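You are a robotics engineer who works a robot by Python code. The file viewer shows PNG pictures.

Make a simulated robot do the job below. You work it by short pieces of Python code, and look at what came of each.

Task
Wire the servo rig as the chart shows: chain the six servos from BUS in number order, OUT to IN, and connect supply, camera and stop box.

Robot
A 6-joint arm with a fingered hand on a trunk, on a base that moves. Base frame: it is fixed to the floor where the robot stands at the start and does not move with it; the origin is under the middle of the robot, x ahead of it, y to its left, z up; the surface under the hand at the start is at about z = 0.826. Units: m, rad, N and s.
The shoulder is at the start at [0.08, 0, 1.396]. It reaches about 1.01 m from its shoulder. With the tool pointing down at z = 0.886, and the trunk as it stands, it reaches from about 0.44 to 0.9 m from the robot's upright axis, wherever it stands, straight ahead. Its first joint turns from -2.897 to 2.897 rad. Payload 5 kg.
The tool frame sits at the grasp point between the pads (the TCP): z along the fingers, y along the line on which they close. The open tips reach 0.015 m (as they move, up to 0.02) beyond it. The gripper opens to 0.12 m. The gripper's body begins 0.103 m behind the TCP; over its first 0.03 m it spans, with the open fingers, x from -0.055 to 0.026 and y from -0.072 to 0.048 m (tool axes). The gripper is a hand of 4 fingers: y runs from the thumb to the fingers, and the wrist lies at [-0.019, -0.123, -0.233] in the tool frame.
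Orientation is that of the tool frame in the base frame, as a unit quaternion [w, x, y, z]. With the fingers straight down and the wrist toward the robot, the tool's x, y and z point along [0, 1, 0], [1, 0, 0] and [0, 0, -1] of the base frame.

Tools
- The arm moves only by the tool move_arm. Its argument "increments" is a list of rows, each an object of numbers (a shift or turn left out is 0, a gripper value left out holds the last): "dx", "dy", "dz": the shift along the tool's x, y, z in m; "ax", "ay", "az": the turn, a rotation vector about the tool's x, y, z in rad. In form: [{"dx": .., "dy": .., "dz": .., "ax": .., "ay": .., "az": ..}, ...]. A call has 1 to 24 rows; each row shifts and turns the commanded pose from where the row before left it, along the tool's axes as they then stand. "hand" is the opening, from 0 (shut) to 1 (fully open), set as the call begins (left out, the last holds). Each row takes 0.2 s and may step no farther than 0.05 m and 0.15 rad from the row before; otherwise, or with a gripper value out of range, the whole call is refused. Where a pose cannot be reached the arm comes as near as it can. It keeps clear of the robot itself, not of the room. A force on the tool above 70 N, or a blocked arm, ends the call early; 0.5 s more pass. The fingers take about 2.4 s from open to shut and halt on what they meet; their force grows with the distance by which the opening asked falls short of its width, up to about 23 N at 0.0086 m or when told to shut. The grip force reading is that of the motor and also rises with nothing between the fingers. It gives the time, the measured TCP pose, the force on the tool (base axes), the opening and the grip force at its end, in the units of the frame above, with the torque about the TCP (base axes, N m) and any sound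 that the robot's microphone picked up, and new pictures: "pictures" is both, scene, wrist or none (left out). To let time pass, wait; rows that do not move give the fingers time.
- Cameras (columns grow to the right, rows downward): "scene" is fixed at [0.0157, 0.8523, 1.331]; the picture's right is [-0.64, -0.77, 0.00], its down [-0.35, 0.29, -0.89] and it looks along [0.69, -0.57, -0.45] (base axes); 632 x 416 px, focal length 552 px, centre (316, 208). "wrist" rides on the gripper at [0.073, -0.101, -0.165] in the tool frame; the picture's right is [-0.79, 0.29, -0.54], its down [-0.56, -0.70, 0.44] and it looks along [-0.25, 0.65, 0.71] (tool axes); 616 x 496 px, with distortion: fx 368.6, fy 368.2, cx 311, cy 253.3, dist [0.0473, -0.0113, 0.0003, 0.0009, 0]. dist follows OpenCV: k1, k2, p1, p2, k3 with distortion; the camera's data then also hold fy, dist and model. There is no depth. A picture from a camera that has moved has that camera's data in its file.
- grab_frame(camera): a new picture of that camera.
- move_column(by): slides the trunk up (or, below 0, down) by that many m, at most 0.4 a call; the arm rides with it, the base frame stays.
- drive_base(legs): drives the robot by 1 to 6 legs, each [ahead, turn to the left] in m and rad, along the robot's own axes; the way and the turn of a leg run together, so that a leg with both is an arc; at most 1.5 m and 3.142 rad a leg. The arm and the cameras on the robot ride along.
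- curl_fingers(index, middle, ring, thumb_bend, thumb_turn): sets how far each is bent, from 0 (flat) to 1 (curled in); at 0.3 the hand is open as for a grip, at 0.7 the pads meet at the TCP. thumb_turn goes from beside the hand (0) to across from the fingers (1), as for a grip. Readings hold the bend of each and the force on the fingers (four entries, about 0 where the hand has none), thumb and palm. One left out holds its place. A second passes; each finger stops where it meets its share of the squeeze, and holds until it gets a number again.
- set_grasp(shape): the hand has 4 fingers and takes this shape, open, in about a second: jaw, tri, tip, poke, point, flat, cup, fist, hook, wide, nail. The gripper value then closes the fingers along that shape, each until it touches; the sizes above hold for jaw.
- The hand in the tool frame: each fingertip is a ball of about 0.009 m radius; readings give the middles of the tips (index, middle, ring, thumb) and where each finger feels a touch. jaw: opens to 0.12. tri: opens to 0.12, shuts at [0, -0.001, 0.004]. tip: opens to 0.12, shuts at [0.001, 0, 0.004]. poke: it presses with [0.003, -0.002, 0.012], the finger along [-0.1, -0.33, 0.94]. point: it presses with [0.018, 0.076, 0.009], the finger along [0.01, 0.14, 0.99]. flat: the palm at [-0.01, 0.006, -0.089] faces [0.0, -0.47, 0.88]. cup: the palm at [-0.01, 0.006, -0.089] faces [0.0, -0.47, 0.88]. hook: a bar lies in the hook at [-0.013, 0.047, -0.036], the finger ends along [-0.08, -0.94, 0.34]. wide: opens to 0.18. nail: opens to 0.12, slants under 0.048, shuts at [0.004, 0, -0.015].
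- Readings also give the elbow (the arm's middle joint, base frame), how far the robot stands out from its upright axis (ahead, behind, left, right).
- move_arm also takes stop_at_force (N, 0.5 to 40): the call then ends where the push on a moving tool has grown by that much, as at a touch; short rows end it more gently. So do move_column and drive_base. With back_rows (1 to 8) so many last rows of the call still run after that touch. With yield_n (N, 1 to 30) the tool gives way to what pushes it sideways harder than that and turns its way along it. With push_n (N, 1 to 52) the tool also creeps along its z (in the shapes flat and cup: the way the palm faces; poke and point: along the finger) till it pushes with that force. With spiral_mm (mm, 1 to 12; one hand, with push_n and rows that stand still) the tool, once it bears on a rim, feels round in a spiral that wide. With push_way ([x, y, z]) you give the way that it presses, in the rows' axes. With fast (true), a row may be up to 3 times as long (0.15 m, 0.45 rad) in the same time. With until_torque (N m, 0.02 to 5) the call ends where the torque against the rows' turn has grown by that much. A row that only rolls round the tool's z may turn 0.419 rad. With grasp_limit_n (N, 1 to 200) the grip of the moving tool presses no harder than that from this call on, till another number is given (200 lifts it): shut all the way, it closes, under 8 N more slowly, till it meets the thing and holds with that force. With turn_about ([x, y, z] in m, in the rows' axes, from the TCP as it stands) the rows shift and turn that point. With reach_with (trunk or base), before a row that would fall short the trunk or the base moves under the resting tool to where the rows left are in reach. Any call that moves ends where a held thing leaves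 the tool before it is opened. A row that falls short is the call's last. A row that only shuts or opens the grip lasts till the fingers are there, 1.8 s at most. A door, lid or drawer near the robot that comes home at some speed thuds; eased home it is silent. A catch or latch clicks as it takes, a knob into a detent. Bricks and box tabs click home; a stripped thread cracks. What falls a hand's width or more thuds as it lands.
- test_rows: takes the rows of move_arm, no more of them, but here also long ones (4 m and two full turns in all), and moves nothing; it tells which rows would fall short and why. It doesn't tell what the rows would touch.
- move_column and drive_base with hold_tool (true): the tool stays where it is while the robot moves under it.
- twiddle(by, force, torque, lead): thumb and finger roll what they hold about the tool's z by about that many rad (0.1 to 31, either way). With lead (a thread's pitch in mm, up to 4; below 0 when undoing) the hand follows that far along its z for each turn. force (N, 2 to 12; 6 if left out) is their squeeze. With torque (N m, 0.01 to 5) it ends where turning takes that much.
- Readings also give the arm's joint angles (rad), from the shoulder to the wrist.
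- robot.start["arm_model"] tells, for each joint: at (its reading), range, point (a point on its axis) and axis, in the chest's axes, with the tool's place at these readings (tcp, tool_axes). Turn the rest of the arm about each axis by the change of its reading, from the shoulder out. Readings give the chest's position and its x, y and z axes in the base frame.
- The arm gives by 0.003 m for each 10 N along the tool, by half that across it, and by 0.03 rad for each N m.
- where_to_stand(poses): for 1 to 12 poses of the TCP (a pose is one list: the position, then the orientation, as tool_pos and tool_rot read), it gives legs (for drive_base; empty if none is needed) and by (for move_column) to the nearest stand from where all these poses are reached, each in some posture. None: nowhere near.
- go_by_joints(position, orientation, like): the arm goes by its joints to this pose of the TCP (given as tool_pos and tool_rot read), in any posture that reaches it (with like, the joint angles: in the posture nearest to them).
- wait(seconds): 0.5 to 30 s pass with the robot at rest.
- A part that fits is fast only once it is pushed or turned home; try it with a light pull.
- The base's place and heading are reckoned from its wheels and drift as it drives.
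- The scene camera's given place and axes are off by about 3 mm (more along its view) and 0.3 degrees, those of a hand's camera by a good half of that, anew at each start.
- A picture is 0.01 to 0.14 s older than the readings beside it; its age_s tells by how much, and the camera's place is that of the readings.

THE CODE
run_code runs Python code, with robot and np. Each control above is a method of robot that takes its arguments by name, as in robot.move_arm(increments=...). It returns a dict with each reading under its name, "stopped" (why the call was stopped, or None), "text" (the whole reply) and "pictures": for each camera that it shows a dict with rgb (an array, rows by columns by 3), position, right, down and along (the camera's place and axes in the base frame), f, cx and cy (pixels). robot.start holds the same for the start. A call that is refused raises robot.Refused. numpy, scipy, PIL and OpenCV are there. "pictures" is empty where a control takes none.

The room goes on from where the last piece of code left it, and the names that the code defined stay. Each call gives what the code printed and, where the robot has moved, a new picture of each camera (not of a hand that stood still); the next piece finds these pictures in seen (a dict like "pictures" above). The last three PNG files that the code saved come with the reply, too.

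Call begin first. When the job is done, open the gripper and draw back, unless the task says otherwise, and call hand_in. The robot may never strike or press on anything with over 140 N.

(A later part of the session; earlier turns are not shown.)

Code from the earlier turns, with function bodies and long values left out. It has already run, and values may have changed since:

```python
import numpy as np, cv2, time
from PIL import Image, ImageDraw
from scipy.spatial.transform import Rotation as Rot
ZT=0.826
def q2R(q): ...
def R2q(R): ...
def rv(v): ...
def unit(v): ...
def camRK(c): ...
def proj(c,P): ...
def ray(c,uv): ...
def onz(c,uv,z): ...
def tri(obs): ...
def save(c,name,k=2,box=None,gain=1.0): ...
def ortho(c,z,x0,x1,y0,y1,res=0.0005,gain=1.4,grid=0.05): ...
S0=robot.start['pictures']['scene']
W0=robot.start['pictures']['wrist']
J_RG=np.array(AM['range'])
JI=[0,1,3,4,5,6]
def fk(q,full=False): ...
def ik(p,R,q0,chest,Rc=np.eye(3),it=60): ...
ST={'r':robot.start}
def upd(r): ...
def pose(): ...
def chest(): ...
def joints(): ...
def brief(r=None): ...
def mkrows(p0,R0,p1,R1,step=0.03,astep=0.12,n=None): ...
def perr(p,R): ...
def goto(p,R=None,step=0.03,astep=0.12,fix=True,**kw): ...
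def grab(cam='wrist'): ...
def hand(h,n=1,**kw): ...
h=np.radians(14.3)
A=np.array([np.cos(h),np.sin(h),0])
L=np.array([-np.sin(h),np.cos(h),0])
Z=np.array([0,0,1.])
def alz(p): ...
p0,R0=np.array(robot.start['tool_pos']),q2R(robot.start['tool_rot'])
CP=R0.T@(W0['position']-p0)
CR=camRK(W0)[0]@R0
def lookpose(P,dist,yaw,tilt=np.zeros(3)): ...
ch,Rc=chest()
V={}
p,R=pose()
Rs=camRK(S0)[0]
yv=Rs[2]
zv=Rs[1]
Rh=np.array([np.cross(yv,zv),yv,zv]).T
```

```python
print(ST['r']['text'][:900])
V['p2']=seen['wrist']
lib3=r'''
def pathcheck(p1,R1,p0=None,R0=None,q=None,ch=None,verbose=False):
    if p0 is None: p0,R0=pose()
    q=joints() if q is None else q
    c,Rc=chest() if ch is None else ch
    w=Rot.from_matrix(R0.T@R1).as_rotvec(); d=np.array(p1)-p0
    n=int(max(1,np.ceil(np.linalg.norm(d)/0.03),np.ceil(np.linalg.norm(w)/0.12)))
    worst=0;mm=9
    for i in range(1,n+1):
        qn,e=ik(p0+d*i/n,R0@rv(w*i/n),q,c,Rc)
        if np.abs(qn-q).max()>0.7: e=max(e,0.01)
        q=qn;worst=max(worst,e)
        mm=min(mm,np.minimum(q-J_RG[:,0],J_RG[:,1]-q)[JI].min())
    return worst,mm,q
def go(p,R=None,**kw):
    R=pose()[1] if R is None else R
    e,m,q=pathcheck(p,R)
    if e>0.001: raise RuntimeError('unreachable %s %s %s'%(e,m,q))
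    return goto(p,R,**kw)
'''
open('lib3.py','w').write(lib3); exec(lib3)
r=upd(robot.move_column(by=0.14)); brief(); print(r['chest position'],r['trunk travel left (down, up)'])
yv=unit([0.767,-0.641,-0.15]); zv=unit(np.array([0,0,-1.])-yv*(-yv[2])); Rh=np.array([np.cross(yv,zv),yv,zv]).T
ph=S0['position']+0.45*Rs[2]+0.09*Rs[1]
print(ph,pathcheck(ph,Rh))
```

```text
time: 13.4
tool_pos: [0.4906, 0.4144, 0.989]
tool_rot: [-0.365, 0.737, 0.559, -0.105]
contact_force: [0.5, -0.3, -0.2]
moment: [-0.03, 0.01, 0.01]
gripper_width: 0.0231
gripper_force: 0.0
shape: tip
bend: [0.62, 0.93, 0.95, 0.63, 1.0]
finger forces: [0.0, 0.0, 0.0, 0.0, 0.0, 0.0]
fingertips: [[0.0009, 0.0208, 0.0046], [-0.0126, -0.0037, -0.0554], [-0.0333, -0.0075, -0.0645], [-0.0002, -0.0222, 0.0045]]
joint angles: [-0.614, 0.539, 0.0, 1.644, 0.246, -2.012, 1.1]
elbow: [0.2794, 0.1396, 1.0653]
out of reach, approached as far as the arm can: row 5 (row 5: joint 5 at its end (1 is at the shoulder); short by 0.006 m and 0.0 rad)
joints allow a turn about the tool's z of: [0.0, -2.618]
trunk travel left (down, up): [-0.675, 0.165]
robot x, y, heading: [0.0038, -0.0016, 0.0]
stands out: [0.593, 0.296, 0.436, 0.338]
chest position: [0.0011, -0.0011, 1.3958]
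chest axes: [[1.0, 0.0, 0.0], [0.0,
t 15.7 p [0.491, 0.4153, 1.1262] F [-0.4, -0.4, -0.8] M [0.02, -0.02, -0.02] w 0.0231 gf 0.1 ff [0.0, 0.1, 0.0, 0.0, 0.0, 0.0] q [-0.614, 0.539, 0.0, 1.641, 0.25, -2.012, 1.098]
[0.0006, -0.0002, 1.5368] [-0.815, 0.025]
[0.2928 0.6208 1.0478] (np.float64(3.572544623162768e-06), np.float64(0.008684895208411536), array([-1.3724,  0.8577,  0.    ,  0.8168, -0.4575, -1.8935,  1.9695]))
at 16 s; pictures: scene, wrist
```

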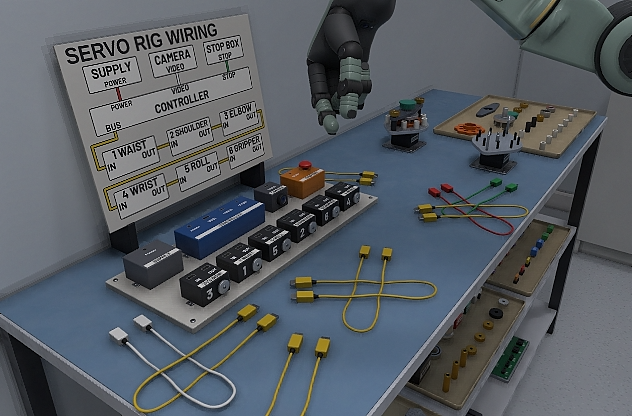

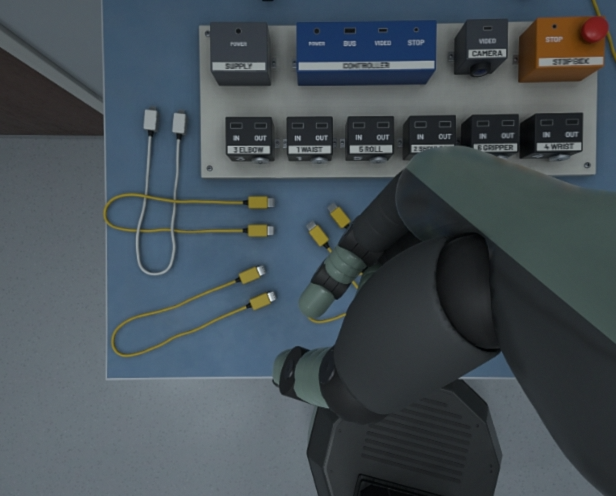

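```python
V['all']=seen['wrist']
go(ph,Rh); brief()
c=grab('scene'); p,R=pose()
def toolgrid(c,p,R,name,k=3,y=0.0):
    im=save(c,name,k,gain=1.5); D=ImageDraw.Draw(im,'RGBA')
    for x in np.arange(-0.08,0.101,0.02):
        uv=(proj(c,p+np.array([[x,y,-0.22],[x,y,0.02]])@R.T)+0.5)*k; D.line([tuple(uv[0]),tuple(uv[1])],fill=(255,255,0,90)); D.text(tuple(uv[1]),'%d'%round(x*1000),fill=(255,0,0,255))
    for z in np.arange(-0.22,0.021,0.02):
        uv=(proj(c,p+np.array([[-0.08,y,z],[0.1,y,z]])@R.T)+0.5)*k; D.line([tuple(uv[0]),tuple(uv[1])],fill=(255,255,0,90)); D.text(tuple(uv[1]),'%d'%round(z*1000),fill=(255,0,0,255))
    return im
toolgrid(c,p,R,'a.png').crop((450,100,1450,1100)).save('a.png')
r=upd(robot.curl_fingers(middle=1.0,ring=1.0)); print(r['fingertips'],r['bend'],r['shape'])
c=grab('scene'); toolgrid(c,p,R,'b.png').crop((450,100,1450,1100)).save('b.png')
```

```text
t 18.3 p [0.2919, 0.6211, 1.0485] F [-0.7, 0.2, 0.3] M [0.0, 0.04, 0.01] w 0.0231 gf 0.0 ff [0.1, 0.0, 0.1, 0.0, 0.0, 0.0] q [-1.372, 0.86, 0.0, 0.82, -0.463, -1.901, 1.969]
[[0.0009, 0.0208, 0.0046], [-0.0124, -0.0084, -0.0672], [-0.0335, -0.011, -0.0746], [-0.0002, -0.0222, 0.0045]] [0.61, 1.0, 1.0, 0.63, 1.0] fingers
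at 19 s; pictures: scene, wrist, a.png, b.png
```

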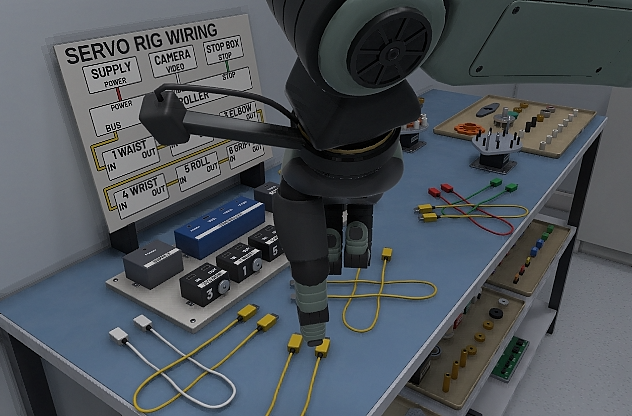

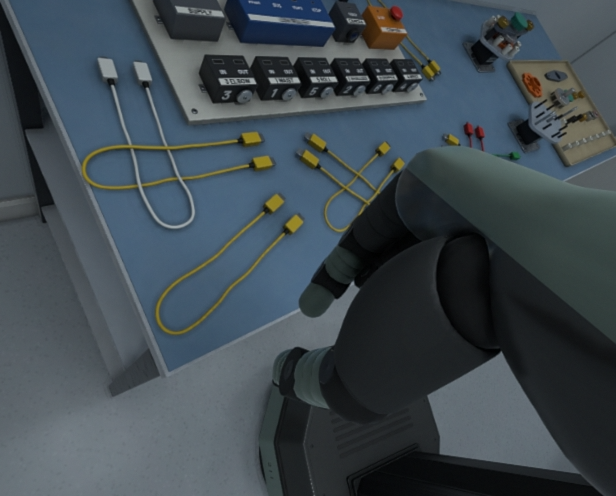

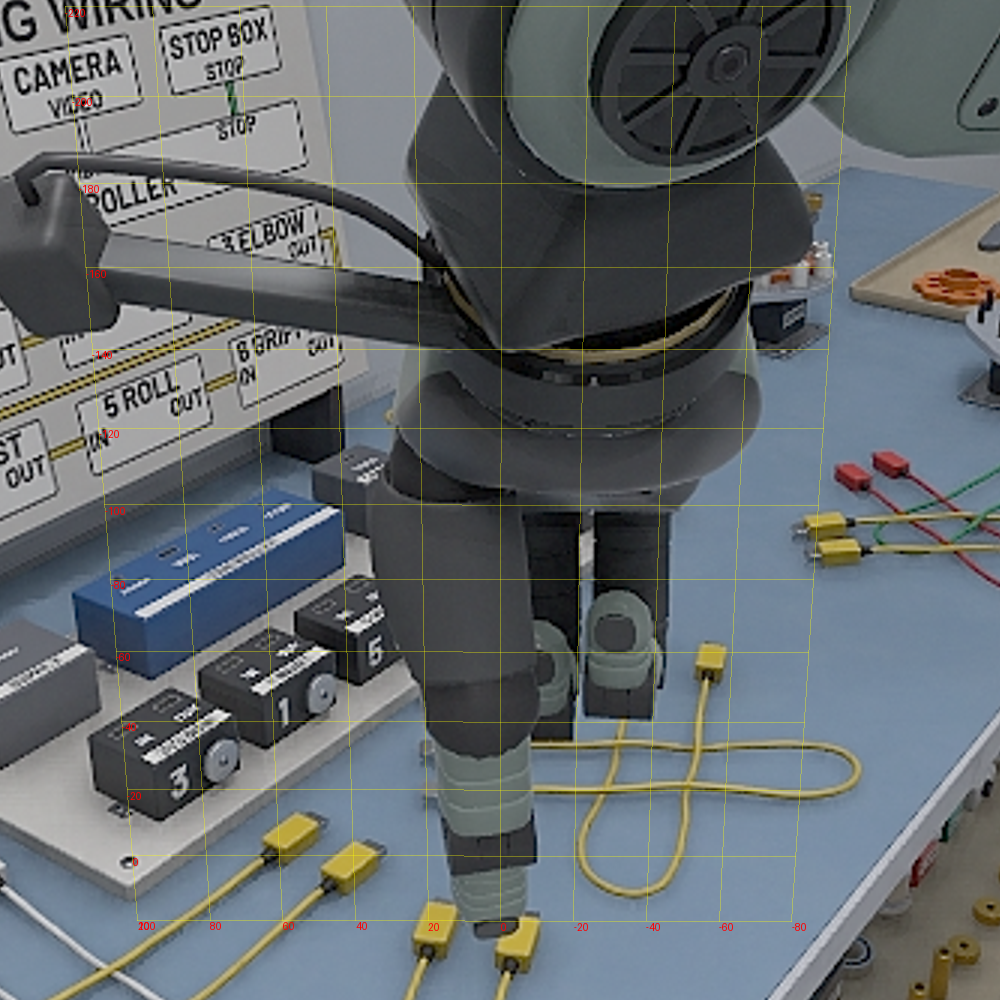

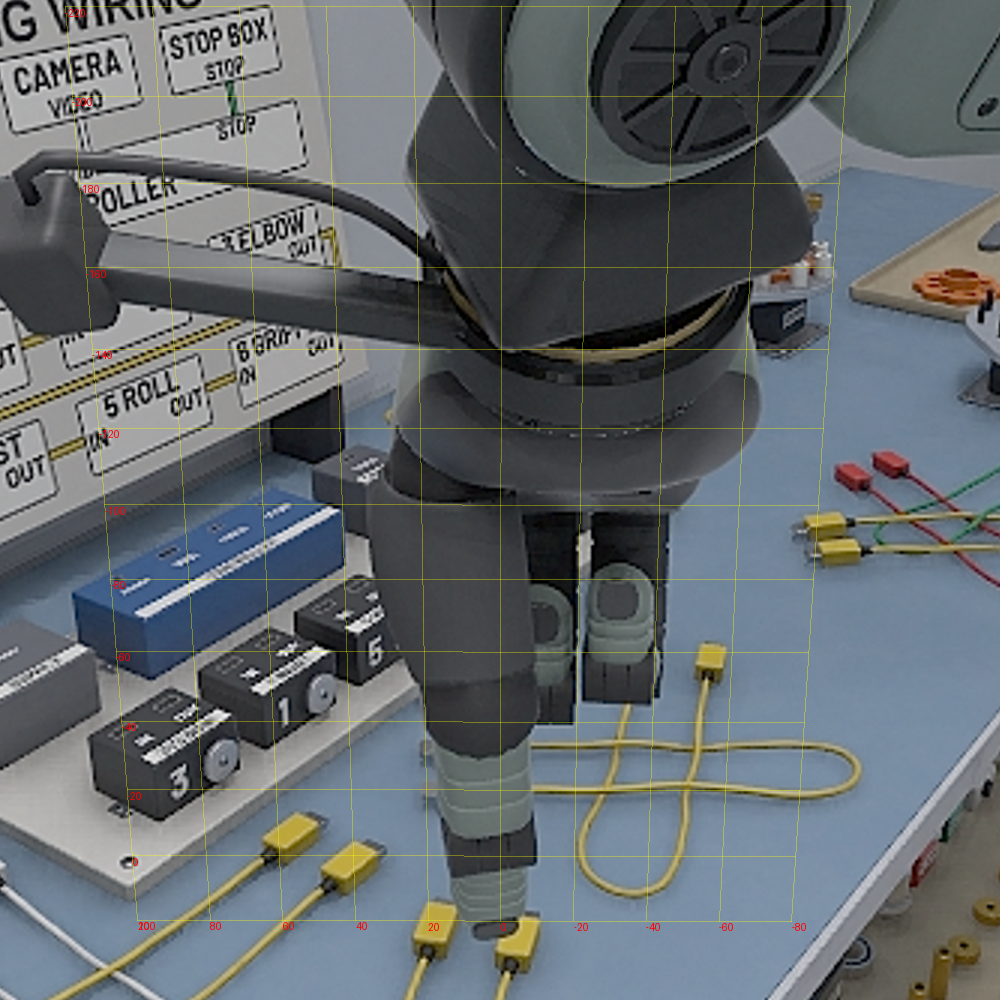

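```python
upd(robot.set_grasp(shape='tip')); upd(robot.move_arm(increments=[{}],hand=0.14)); print(ST['r']['fingertips'])
for sgn in (1,-1):
    xv=sgn*unit([0.767,-0.641,-0.35]); zv=unit(np.array([0,0,-1.])-xv*(-xv[2])); Rh2=np.array([xv,np.cross(zv,xv),zv]).T
    ph2=S0['position']+0.45*Rs[2]+0.04*Rs[1]
    print(sgn,ph2,pathcheck(ph2,Rh2))
```

```text
[[0.0029, 0.0102, 0.0025], [-0.0118, -0.0037, -0.0579], [-0.0324, -0.0083, -0.0676], [0.0011, -0.0129, 0.0002]]
1 [0.3101 0.6064 1.0924] (np.float64(0.107545851036255), np.float64(0.0), array([-1.0859,  1.2723,  0.    ,  0.0486,  0.3934, -1.8632,  3.002 ]))
-1 [0.3101 0.6064 1.0924] (np.float64(9.551800724226459e-06), np.float64(0.1141454726576665), array([-1.1099,  0.3861,  0.    ,  1.698 ,  0.1189, -1.3763,  0.369 ]))
at 22 s; pictures: scene, wrist
```

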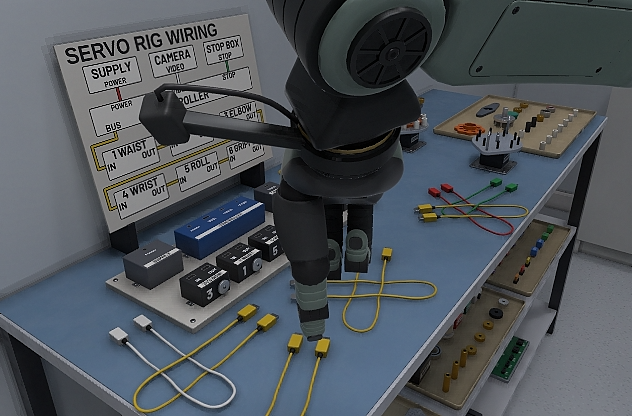

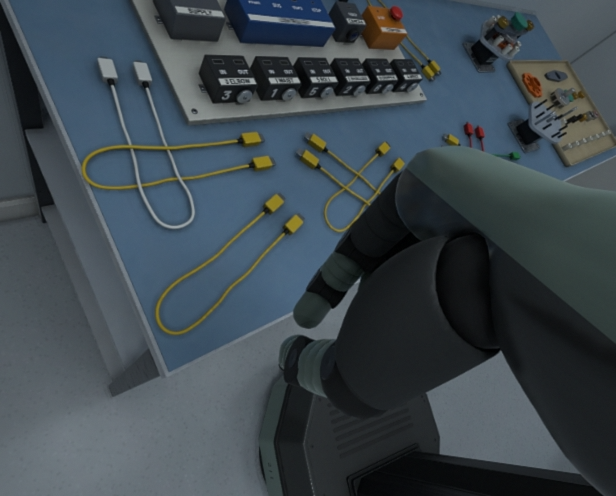

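```python
go(ph2,Rh2); brief(); print(ST['r']['fingertips'],ST['r']['bend'])
c=grab('scene'); p,R=pose()
def toolgrid2(c,p,R,name,k=3,x=0.0):
    im=save(c,name,k,gain=1.5); D=ImageDraw.Draw(im,'RGBA')
    for y in np.arange(-0.1,0.081,0.02):
        uv=(proj(c,p+np.array([[x,y,-0.16],[x,y,0.02]])@R.T)+0.5)*k; D.line([tuple(uv[0]),tuple(uv[1])],fill=(255,255,0,90)); D.text(tuple(uv[1]),'%d'%round(y*1000),fill=(255,0,0,255))
    for z in np.arange(-0.16,0.021,0.02):
        uv=(proj(c,p+np.array([[x,-0.1,z],[x,0.08,z]])@R.T)+0.5)*k; D.line([tuple(uv[0]),tuple(uv[1])],fill=(255,255,0,90)); D.text(tuple(uv[1]),'%d'%round(z*1000),fill=(255,0,0,255))
    for t in ST['r']['fingertips']:
        uv=(proj(c,p+R@np.array(t))+0.5)*k; D.ellipse([uv[0]-3,uv[1]-3,uv[0]+3,uv[1]+3],fill=(255,0,0,255))
    return im
toolgrid2(c,p,R,'a.png').crop((550,100,1450,950)).save('a.png')
```

```text
t 25.3 p [0.31, 0.6066, 1.0922] F [0.3, -0.4, -0.1] M [-0.01, 0.04, -0.01] w 0.0152 gf 0.2 ff [0.0, 0.1, 0.0, 0.0, 0.1, 0.1] q [-1.108, 0.384, 0.0, 1.7, 0.122, -1.372, 0.367]
[[0.002, 0.0172, 0.0049], [-0.0117, -0.0037, -0.0553], [-0.0334, -0.0071, -0.0656], [-0.0001, -0.018, 0.0046]] [0.64, 0.93, 0.95, 0.65, 1.0]
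at 25 s; pictures: scene, wrist, a.png
```

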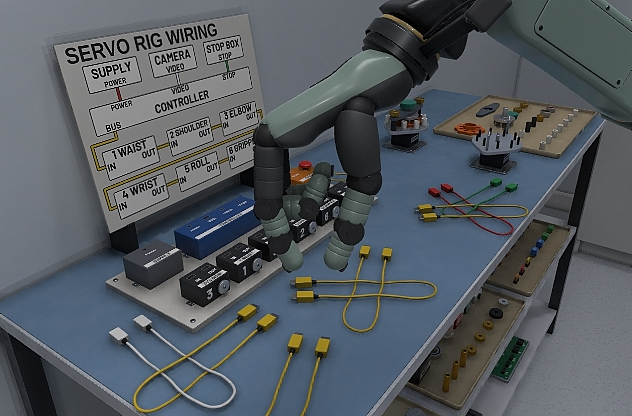

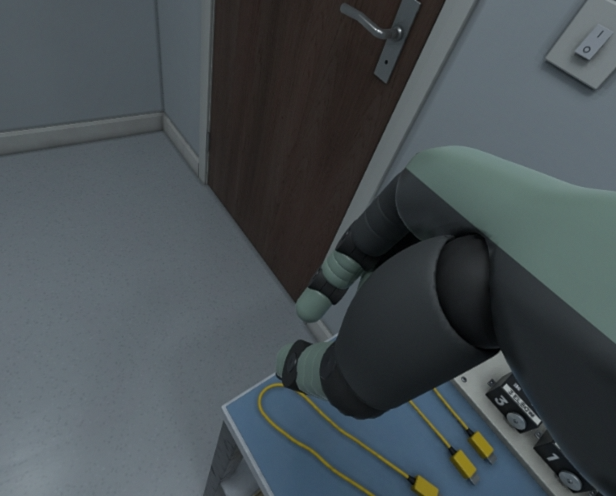

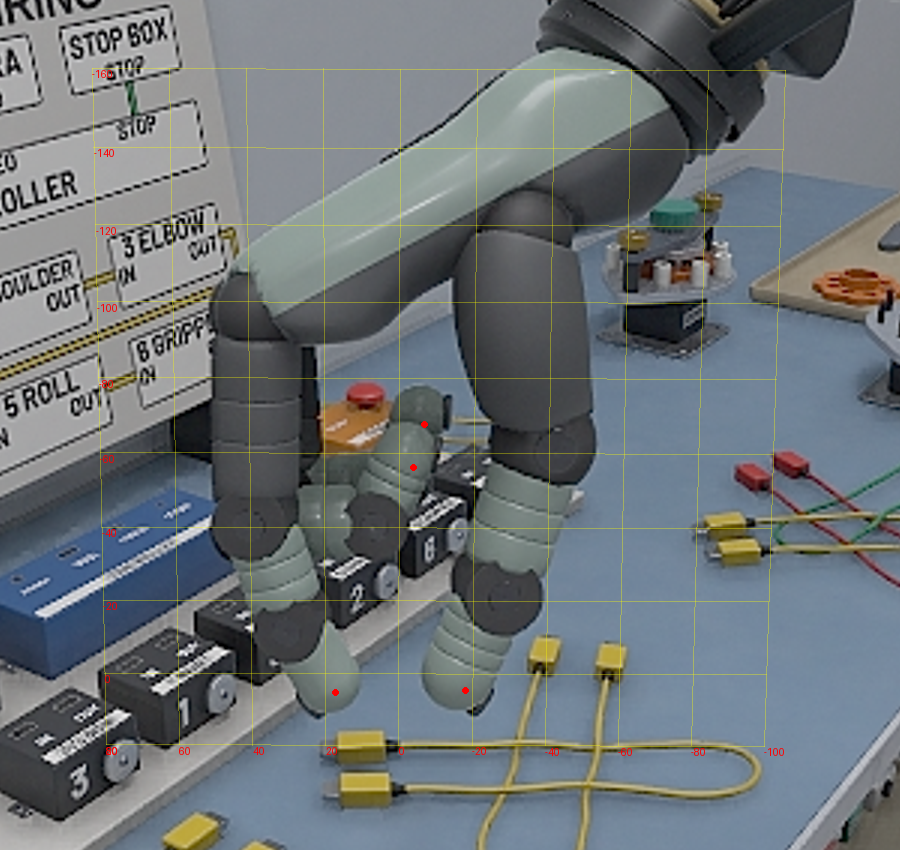

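```python
def Rpick(n,th):
    n=unit([n[0],n[1],0]); z=-Z*np.cos(th)+n*np.sin(th); y=np.cross(Z,n); return np.array([np.cross(y,z),y,z]).T
PL={'W':((0.655,0.66),(1,0)),'Y1':((0.56,0.505),(0.25,-0.97)),'Y2':((0.47,0.485),(0.62,-0.78)),'Y3':((0.575,0.41),(0.63,0.78)),'Y4':((0.58,0.245),(0.62,-0.78)),
'Y5':((0.62,0.06),(0.65,0.76)),'R':((0.67,-0.045),(0.94,-0.34)),'G':((0.6,-0.172),(0.08,-1)),'Y6':((0.82,0.03),(-0.72,-0.69))}
tg={k:(np.array([*v[0],0.838]),Rpick(v[1],np.radians(42))) for k,v in PL.items()}
for nm,a,l in [('3IN',0.778,0.373),('2',0.778,0.13),('4OUT',0.778,-0.03),('sup',0.889,0.368),('bus',0.889,0.233),('stop',0.889,-0.01)]:
    tg[nm]=(a*A+l*L+0.90*Z,Rpick(A,np.radians(48)))
for nm,a,l in [('t3',0.778,0.373),('t4',0.778,-0.03)]:
    tg[nm]=(a*A+l*L+0.90*Z,Rpick(-L,np.radians(0)))
def best_ik(p,R,c,Rc=np.eye(3)):
    d=Rc.T@(p-c); q1=-np.arctan2(d[1],d[0]-0.08); best=None
    for q6 in (-2,-0.7,0.7,2):
        q,e=ik(p,R,np.array([q1,0.6,0,1.2,0,-1.2,q6]),c,Rc,it=40)
        m=np.minimum(q-J_RG[:,0],J_RG[:,1]-q)[JI].min() if e<1e-3 and q[5]<0 else -e-0.001
        if best is None or m>best[0]: best=(m,q)
        if m>0: break
    return best
print('            ',' '.join('%5s'%k for k in tg))
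for a,l in [(0,0),(0.1,0.0),(0.1,0.1),(0.1,0.2)]:
  for zc in (1.3,1.4,1.5):
    c=a*A+l*L+zc*Z; Rc=np.array([A,L,Z]).T
    print('%.2f %.2f %.1f'%(a,l,zc),' '.join('%5.2f'%best_ik(*tg[k],c,Rc)[0] for k in tg))
```

```text
W    Y1    Y2    Y3    Y4    Y5     R     G    Y6   3IN     2  4OUT   sup   bus  stop    t3    t4
0.00 0.00 1.3  0.64  0.47  0.49  0.41  0.65 -0.03  0.68  0.59 -0.08  1.02  0.74  0.59  0.64  0.94  0.80  0.70  0.54
0.00 0.00 1.4 -0.02 -0.02  0.67  0.58  0.88  0.11  0.90  0.83 -0.10  1.06  0.94  0.76 -0.03  0.57  0.52  0.69  0.78
0.00 0.00 1.5 -0.08 -0.07  0.75  0.32  1.15 -0.03  0.86  1.14 -0.15  0.62  0.75  0.50 -0.08 -0.05 -0.04 -0.02  1.03
0.10 0.00 1.3  1.13  0.25  0.33  0.35  0.41 -0.09  0.49  0.36  0.30  0.87  0.64  0.46  1.03  0.87  0.62  0.46  0.37
0.10 0.00 1.4  0.87  0.43  0.50  0.53  0.65 -0.02  0.73  0.61 -0.03  1.07  0.85  0.63  1.02  1.09  0.79  0.69  0.63
0.10 0.00 1.5 -0.01 -0.02  0.69  0.49  0.95  0.00  0.78  0.91 -0.08  1.16  0.87  0.60  0.53  0.86  0.51  0.94  0.91
0.10 0.10 1.3  1.03  0.25  0.36  0.19  0.31 -0.12  0.47  0.52  0.44  0.73  0.53  0.36  0.91  0.76  0.54  0.41  0.38
0.10 0.10 1.4  1.19  0.42  0.55  0.35  0.56 -0.05  0.67  0.75 -0.04  0.93  0.72  0.52  1.13  0.96  0.64  0.65  0.63
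0.10 0.10 1.5  0.77  0.62  0.73  0.36  0.86 -0.02  0.62  1.06 -0.08  1.18  0.70  0.45  0.82  0.73  0.30  0.91  0.91
0.10 0.20 1.3  0.90  0.31  0.41  0.03  0.29 -0.12  0.45  0.74 -0.01  0.65  0.42  0.29  0.79  0.66  0.50  0.38  0.41
0.10 0.20 1.4  1.14  0.48  0.65  0.18  0.54 -0.04  0.62  0.97 -0.05  0.85  0.58  0.44  1.00  0.84  0.44  0.63  0.65
0.10 0.20 1.5  1.03  0.67  0.86  0.22  0.85 -0.03  0.45  1.23 -0.09  0.96  0.54  0.27  0.77  0.58 -0.03  0.91  0.91
at 25 s; pictures: none, as the robot has not moved
```

```python
p,R=lookpose([0.55,0.05,0.83],0.40,np.radians(-90))
print(p,pathcheck(p,R))
go([0.45,0.3,1.08],R); go(p,R); brief()
V['r0']=grab(); save(V['r0'],'a.png',2,gain=1.3)
r=upd(robot.drive_base(legs=[[0,0.25],[0.08,0]])); print(r['text'])
```

```text
[0.5074 0.0523 1.0287] (np.float64(0.0005438482528156377), np.float64(0.0), array([ 0.1228,  0.2007,  0.    ,  1.8609,  0.296 , -2.0071,  0.6168]))
Traceback (most recent call last):
  File "code12", line 4, in <module>
    go([0.45,0.3,1.08],R); go(p,R); brief()
    ~~^^^^^^^^^^^^^^^^^^^
RuntimeError: unreachable 0.007636087772214704 0.0 [-0.4763  0.2265  0.      1.9921  0.2232 -2.0071  1.2003]
at 25 s; pictures: none, as the robot has not moved
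```

```python
go([0.45,0.3,1.02],R); go(p-[0,0,0.02],R); brief()
V['r0']=grab(); save(V['r0'],'a.png',2,gain=1.3)
r=upd(robot.drive_base(legs=[[0,0.25],[0.08,0]])); print(r['text'])
```

```text
t 30.4 p [0.5094, 0.0526, 1.0102] F [-0.8, -0.1, -0.6] M [-0.03, -0.04, -0.04] w 0.0152 gf 0.1 ff [0.0, 0.0, 0.0, 0.0, 0.0, 0.0] q [0.122, 0.19, 0.0, 1.82, 0.29, -1.962, 0.604]
time: 32.8
tool_pos: [0.5591, 0.1989, 1.0095]
tool_rot: [-0.362, 0.737, 0.561, -0.108]
contact_force: [0.4, 0.0, 0.1]
moment: [0.0, 0.01, 0.02]
gripper_width: 0.0152
gripper_force: 0.1
shape: tip
bend: [0.64, 0.93, 0.95, 0.65, 1.0]
finger forces: [0.2, 0.0, 0.0, 0.0, 0.1, 0.0]
fingertips: [[0.002, 0.0172, 0.0049], [-0.0117, -0.0037, -0.0553], [-0.0334, -0.0071, -0.0656], [-0.0001, -0.018, 0.0046]]
joint angles: [0.119, 0.192, 0.0, 1.82, 0.286, -1.962, 0.604]
elbow: [0.2685, 0.054, 1.1437]
trunk travel left (down, up): [-0.814, 0.026]
robot x, y, heading: [0.0776, 0.0212, 0.252]
stands out: [0.604, 0.296, 0.338, 0.338]
chest position: [0.0808, 0.0211, 1.5357]
chest axes: [[0.968, 0.251, -0.0022], [-0.251, 0.968, 0.0], [0.0021, 0.0006, 1.0]]
at 33 s; pictures: scene, wrist, a.png
```

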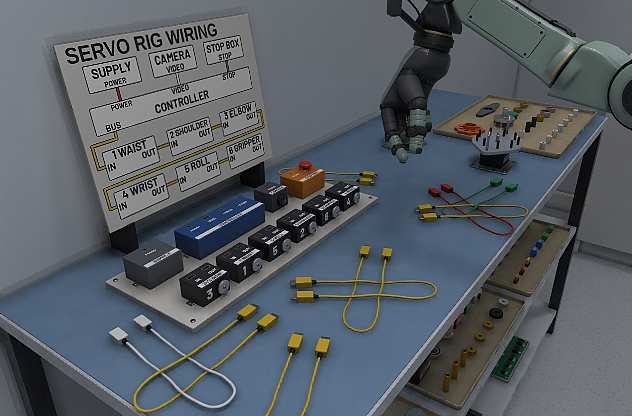

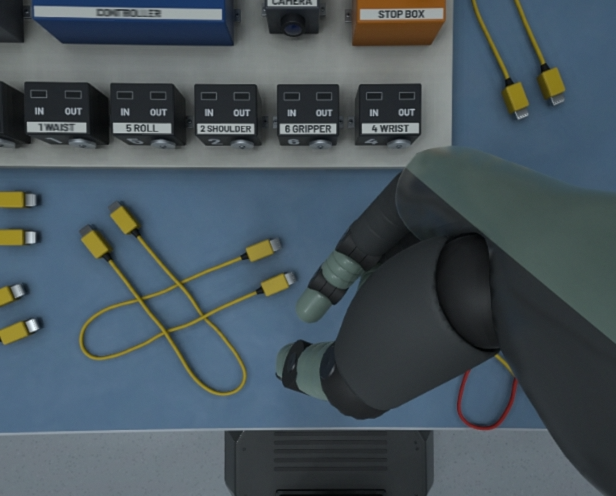

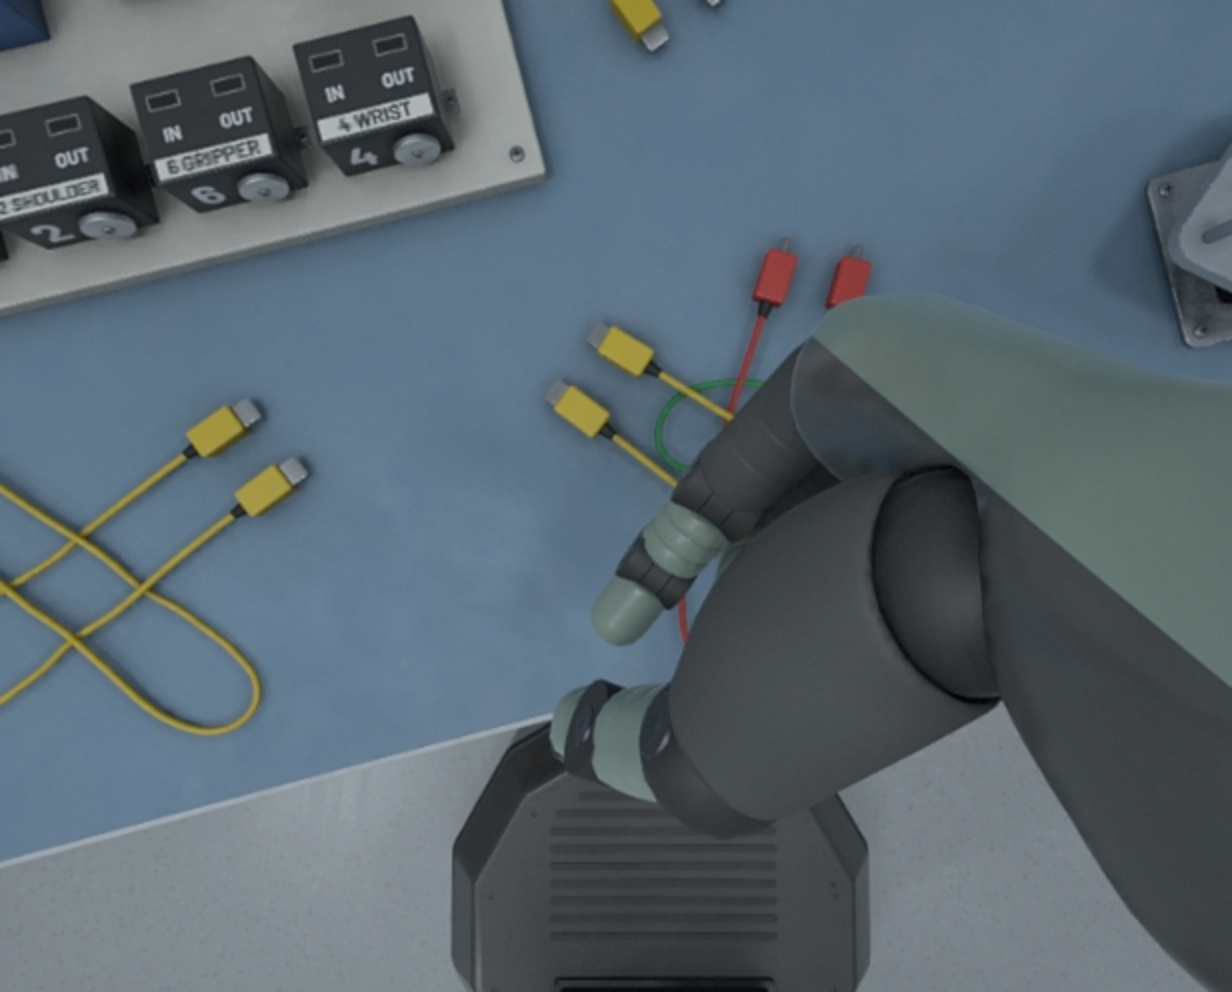

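```python
def P3(a,l,z): return a*A+l*L+z*Z
YAW0=np.radians(-90+14.3)
def snap(name):
    c=grab(); c['tool']=pose(); V[name]=c; return c
p,R=lookpose(P3(0.52,-0.25,0.83),0.36,YAW0); print(p,pathcheck(p,R)); go(p,R); save(snap('r1'),'a.png',2,gain=1.3)
go(pose()[0]+0.1*A+0.15*L+0.02*Z)
upd(robot.move_column(by=-0.10,hold_tool=True)); brief()
p,R=lookpose(P3(0.80,-0.13,0.83),0.36,YAW0); print(p,pathcheck(p,R)); go(p,R); save(snap('r2'),'b.png',2,gain=1.3)
```

```text
[ 0.5238 -0.1221  0.9887] (np.float64(0.01920936263826177), np.float64(0.0), array([ 0.8387,  0.2684,  0.    ,  1.6463,  0.2551, -2.0071, -0.1258]))
Traceback (most recent call last):
  File "code14", line 6, in <module>
    p,R=lookpose(P3(0.52,-0.25,0.83),0.36,YAW0); print(p,pathcheck(p,R)); go(p,R); save(snap('r1'),'a.png',2,gain=1.3)
                                                                          ~~^^^^^
RuntimeError: unreachable 0.01920936263826177 0.0 [ 0.8387  0.2684  0.      1.6463  0.2551 -2.0071 -0.1258]
at 33 s; pictures: none, as the robot has not moved
```

```python
lib4=r'''
HP=np.array([[0,0.02,0.004,0.009],[0,-0.02,0.004,0.009],[-0.033,0.008,-0.046,0.01],[-0.033,0.04,-0.046,0.01],[-0.012,0.008,-0.04,0.01],[0.005,0.04,-0.04,0.012],[0.005,-0.035,-0.04,0.014],
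 [0.012,0.04,-0.1,0.015],[-0.04,0.04,-0.1,0.015],[0.01,-0.035,-0.1,0.02],[-0.019,-0.06,-0.15,0.045],[0.078,-0.11,-0.172,0.025],[-0.019,-0.123,-0.233,0.06]])
BOXES=[((0.735,-0.055,0),(0.795,0.395,0.869)),((0.835,-0.08,0),(0.905,0.41,0.876)),((0.84,-0.09,0),(0.905,-0.03,0.90)),((0.52,-0.50,0),(0.68,-0.35,0.94)),((0.75,-0.50,0),(0.92,-0.35,0.95))]
def clear(p,R,q=None,skip=0):
    P=p+HP[skip:,:3]@R.T; r=HP[skip:,3]
    if q is not None:
        c,Rc=chest(); pts=fk(q,True)[2]@Rc.T+c
        P=np.r_[P,[pts[2],(pts[2]+pts[4])/2]]; r=np.r_[r,0.07,0.065]
    X=np.c_[P@A,P@L,P[:,2]]
    d=[X[:,2]-ZT-r]
    dc=(0.96+0.25*(X[:,2]-0.884)-X[:,0])*0.97
    dl=np.maximum(np.maximum(-0.13-X[:,1],X[:,1]-0.39),X[:,2]-1.22)
    d.append(np.where(dl>0,np.hypot(np.maximum(dc,0),dl),dc)-r)
    d.append(1.08-X[:,0]-r)
    for lo,hi in BOXES:
        d.append(np.linalg.norm(np.maximum(0,np.maximum(np.array(lo)-X,X-np.array(hi))),axis=1)-r)
    d=np.array(d); i=np.unravel_index(d.argmin(),d.shape)
    return float(d.min()),(int(i[0]),int(i[1])+skip)
def margin(q): return float(np.minimum(q-J_RG[:,0],J_RG[:,1]-q)[JI].min())
def solve(p,R):
    c,Rc=chest(); d=Rc.T@(p-c); q1=-np.arctan2(d[1],d[0]-0.08); best=None
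    for q0 in [joints()]+[np.array([q1,0.6,0,1.2,0,-1.2,q6]) for q6 in (0.7,-0.7,2,-2)]:
        q,e=ik(p,R,q0,c,Rc,it=50)
        m=margin(q) if e<5e-4 and q[5]<0 and abs(q[4])<2.0 else -e-0.001
        if best is None or m>best[0]: best=(m,q)
        if m>0.02: break
    return best
def runpath(wps,**kw):
    pa,Ra=pose(); rows=[]
    for pb,Rb in wps:
        rows+=mkrows(pa,Ra,pb,Rb,kw.get('step',0.03),kw.get('astep',0.12)); pa,Ra=pb,Rb
    kw={k:v for k,v in kw.items() if k not in('step','astep')}
    for i in range(0,len(rows),24):
        r=upd(robot.move_arm(increments=rows[i:i+24],**kw))
        if r['stopped'] or 'out of reach' in r['text']:
            print([l for l in r['text'].split('\n') if 'reach' in l]); return r
    return r
def jgo(p,R,minclear=0.02,dry=False,**kw):
    p=np.array(p,float); m,q1=solve(p,R)
    if m<0.02: raise RuntimeError('unreachable %s %s'%(m,q1))
    q0=joints(); c,Rc=chest(); p0,R0=pose()
    f0,F0=fk(q0); f0=Rc@f0+c; F0=Rc@F0; dp=p0-f0; dw=Rot.from_matrix(R0@F0.T).as_rotvec()
    f1,F1=fk(q1)
    n=int(max(1,np.ceil(np.abs(q1-q0).max()/0.09),np.ceil(np.linalg.norm(p-p0)/0.022)))
    wps=[];worst=(9,)
    for i in range(1,n+1):
        s=i/n; q=q0+(q1-q0)*s; f,F=fk(q); f=Rc@f+c+dp*(1-s); F=rv(dw*(1-s))@Rc@F
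        if i==n: f,F=p,R
        wps.append((f,F)); cl=clear(f,F,q)
        if cl[0]<worst[0]: worst=(cl[0],cl[1],s)
    if dry: return m,worst
    if worst[0]<minclear: raise RuntimeError('clearance %s'%(worst,))
    r=runpath(wps,**kw)
    e,a=perr(p,R)
    if np.linalg.norm(e)>0.004 or np.linalg.norm(a)>0.03: print('jgo err',e,a)
    return r
def viewpose(P,dist,yaw=None,m0=0.12):
    yaw=YAW0 if yaw is None else yaw; best=None
    for t in (0,0.15,0.3,0.45):
        for tv in ([(0,0,0)] if t==0 else [t*A,-t*A,t*L,-t*L,-t*L*0.7+t*A*0.7,-t*L*0.7-t*A*0.7]):
            p,R=lookpose(P,dist,yaw,np.array(tv,float)); m,q=solve(p,R)
            if clear(p,R,q)[0]<0.025: continue
            if best is None or m>best[0]: best=(m,p,R)
        if best and best[0]>m0: break
    return best[1],best[2]
'''
open('lib4.py','w').write(lib4); exec(lib4)
p,R=viewpose(P3(0.55,-0.25,0.83),0.34); jgo(p,R); save(snap('r1'),'a.png',2,gain=1.3)
jgo(*lookpose(P3(0.7,-0.05,0.83),0.36,YAW0))
upd(robot.move_column(by=-0.10,hold_tool=True)); brief()
p,R=viewpose(P3(0.84,-0.16,0.83),0.36); jgo(p,R); save(snap('r2'),'b.png',2,gain=1.3)
```

```text
jgo err [ 0.0039 -0.     -0.0027] [-0.0014 -0.0016 -0.0032]
t 40.5 p [0.6511, 0.1171, 0.9863] F [0.0, -0.1, 0.0] M [-0.02, -0.04, 0.03] w 0.0152 gf 0.0 ff [0.0, 0.0, 0.0, 0.1, 0.0, 0.1] q [0.302, 0.426, 0.0, 1.576, 0.3, -1.995, 0.433]
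at 43 s; pictures: scene, wrist, a.png, b.png
```

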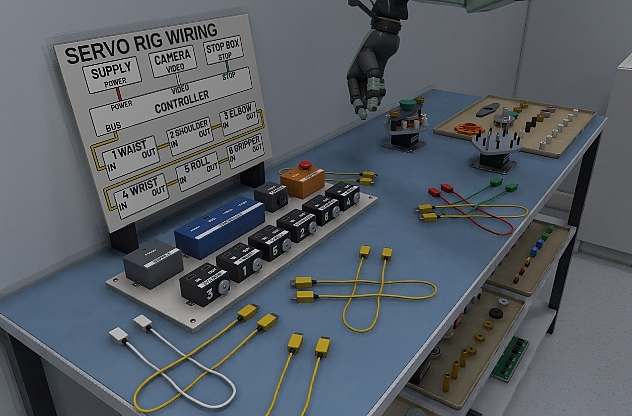

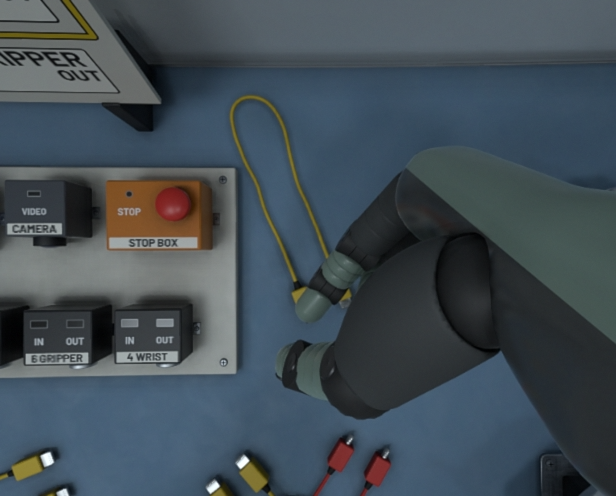

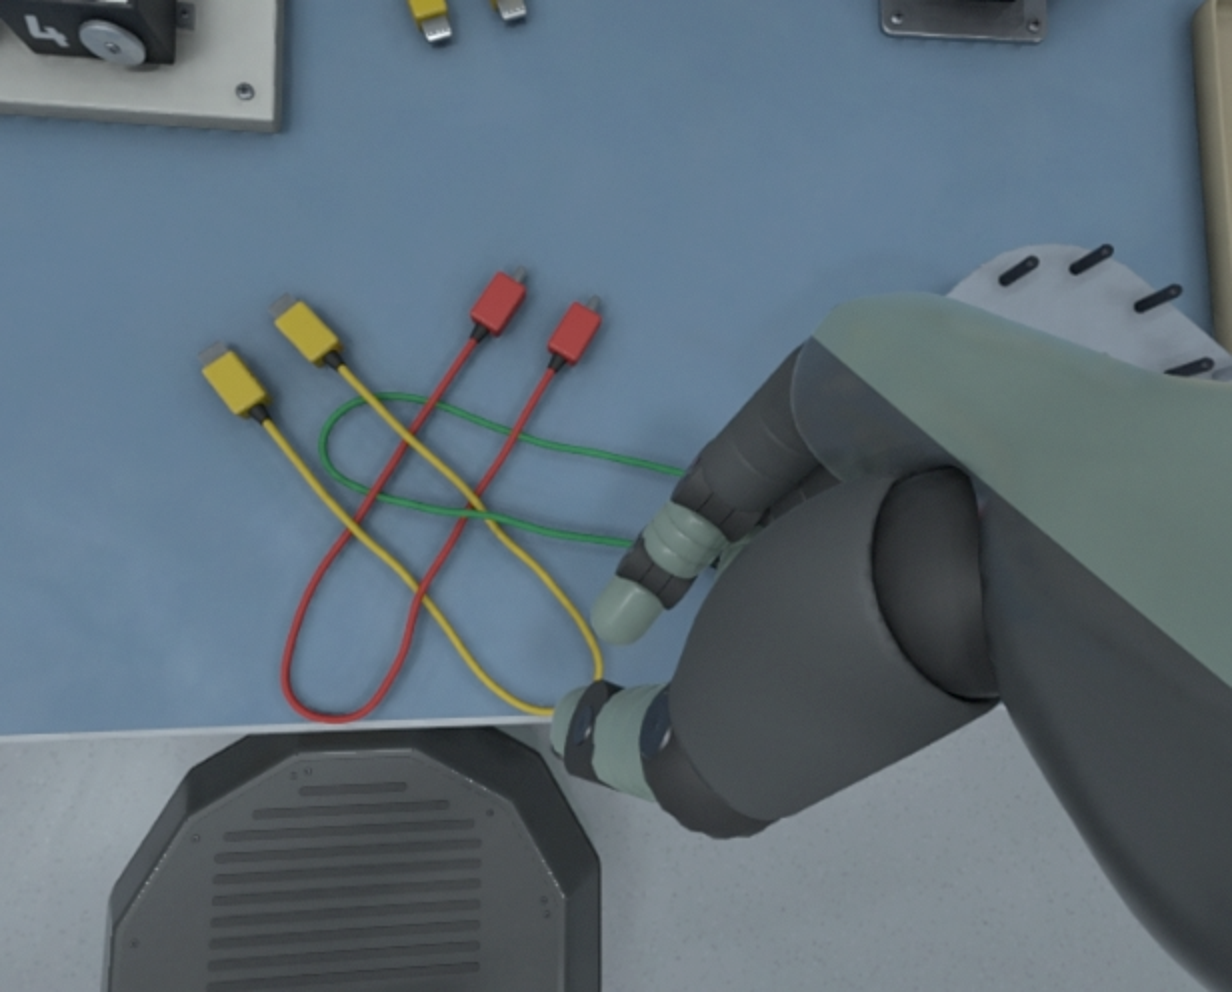

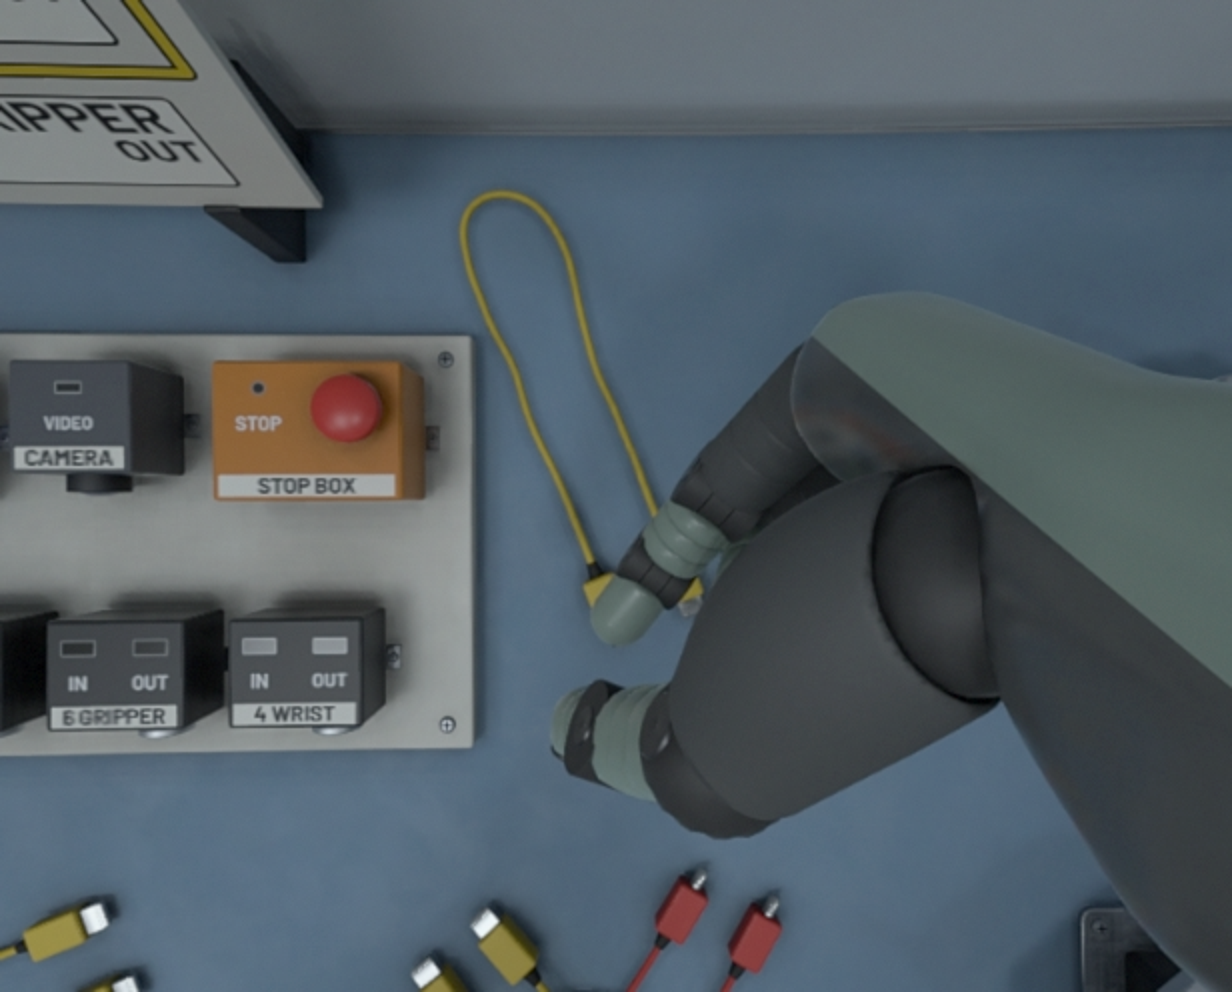

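```python
CAL=[]
def cal(p,R):
    jgo(p,R); robot.wait(seconds=0.5); upd(robot.wait(seconds=0.5)); c=grab(); c['tool']=pose(); c['chest']=chest(); CAL.append(c); print(len(CAL)-1,alz(pose()[0]),joints())
for (a,l,d,yaw) in [(0.77,-0.04,0.27,0),(0.77,0.12,0.27,0),(0.77,0.27,0.27,0),(0.80,0.25,0.30,-0.9),(0.80,0.05,0.30,-0.9)]:
    try: cal(*viewpose(P3(a,l,0.87),d,YAW0+yaw))
    except RuntimeError as e: print(e)
for (a,l,z,th) in [(0.78,0.0,0.94,48),(0.78,0.15,0.94,48),(0.78,0.30,0.94,48),(0.86,0.28,0.96,35),(0.86,0.05,0.97,35)]:
    try: cal(P3(a,l,z),Rpick(A,np.radians(th)))
    except RuntimeError as e: print(e)
def sheet(cs,name,cols=3,k=1,gain=1.3):
    ims=[np.array(save(c,'t.png',k,gain=gain)) if not isinstance(c,Image.Image) else np.array(c) for c in cs]
    h=max(i.shape[0] for i in ims); w=max(i.shape[1] for i in ims); rows=(len(ims)+cols-1)//cols
    S=np.zeros((rows*h,cols*w,3),np.uint8)
    for j,i in enumerate(ims): S[j//cols*h:j//cols*h+i.shape[0],j%cols*w:j%cols*w+i.shape[1]]=i[...,:3]
    import os
    if os.path.exists('t.png'): os.remove('t.png')
    Image.fromarray(S).save(name)
sheet(CAL,'a.png',cols=4,k=0.75)
```

```text
0 [ 0.7278 -0.0371  0.9404] [ 0.25   0.565  0.     1.203  0.278 -1.756  0.421]
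1 [0.7266 0.1224 0.936 ] [-0.023  0.513  0.     1.281  0.262 -1.714  0.681]
2 [0.7262 0.2738 0.9382] [-0.281  0.581  0.     1.173  0.23  -1.614  0.915]
3 [0.7765 0.2846 0.9707] [-0.37   0.541  0.     1.333  0.019 -1.604  1.883]
4 [0.7742 0.0844 0.9701] [-0.021  0.436  0.     1.51   0.099 -1.698  1.555]
5 [0.7807 0.0013 0.9395] [ 0.264  0.241  0.     1.499  0.888 -1.239 -2.208]
6 [0.781  0.1476 0.9396] [-0.049  0.204  0.     1.552  0.726 -1.031 -1.95 ]
jgo err [ 0.0003 -0.0036 -0.0033] [ 0.0002  0.0012 -0.0027]
7 [0.7806 0.3032 0.9433] [-0.365  0.284  0.     1.443  0.499 -0.826 -1.665]
8 [0.8585 0.2777 0.9588] [-0.257  0.59   0.     1.098  0.571 -1.023 -1.653]
jgo err [ 0.0007 -0.001   0.0041] [-0.0021 -0.0052  0.0048]
9 [0.8596 0.0513 0.9661] [ 0.127  0.552  0.     1.189  0.744 -1.304 -1.936]
at 81 s; pictures: scene, wrist, a.png
```

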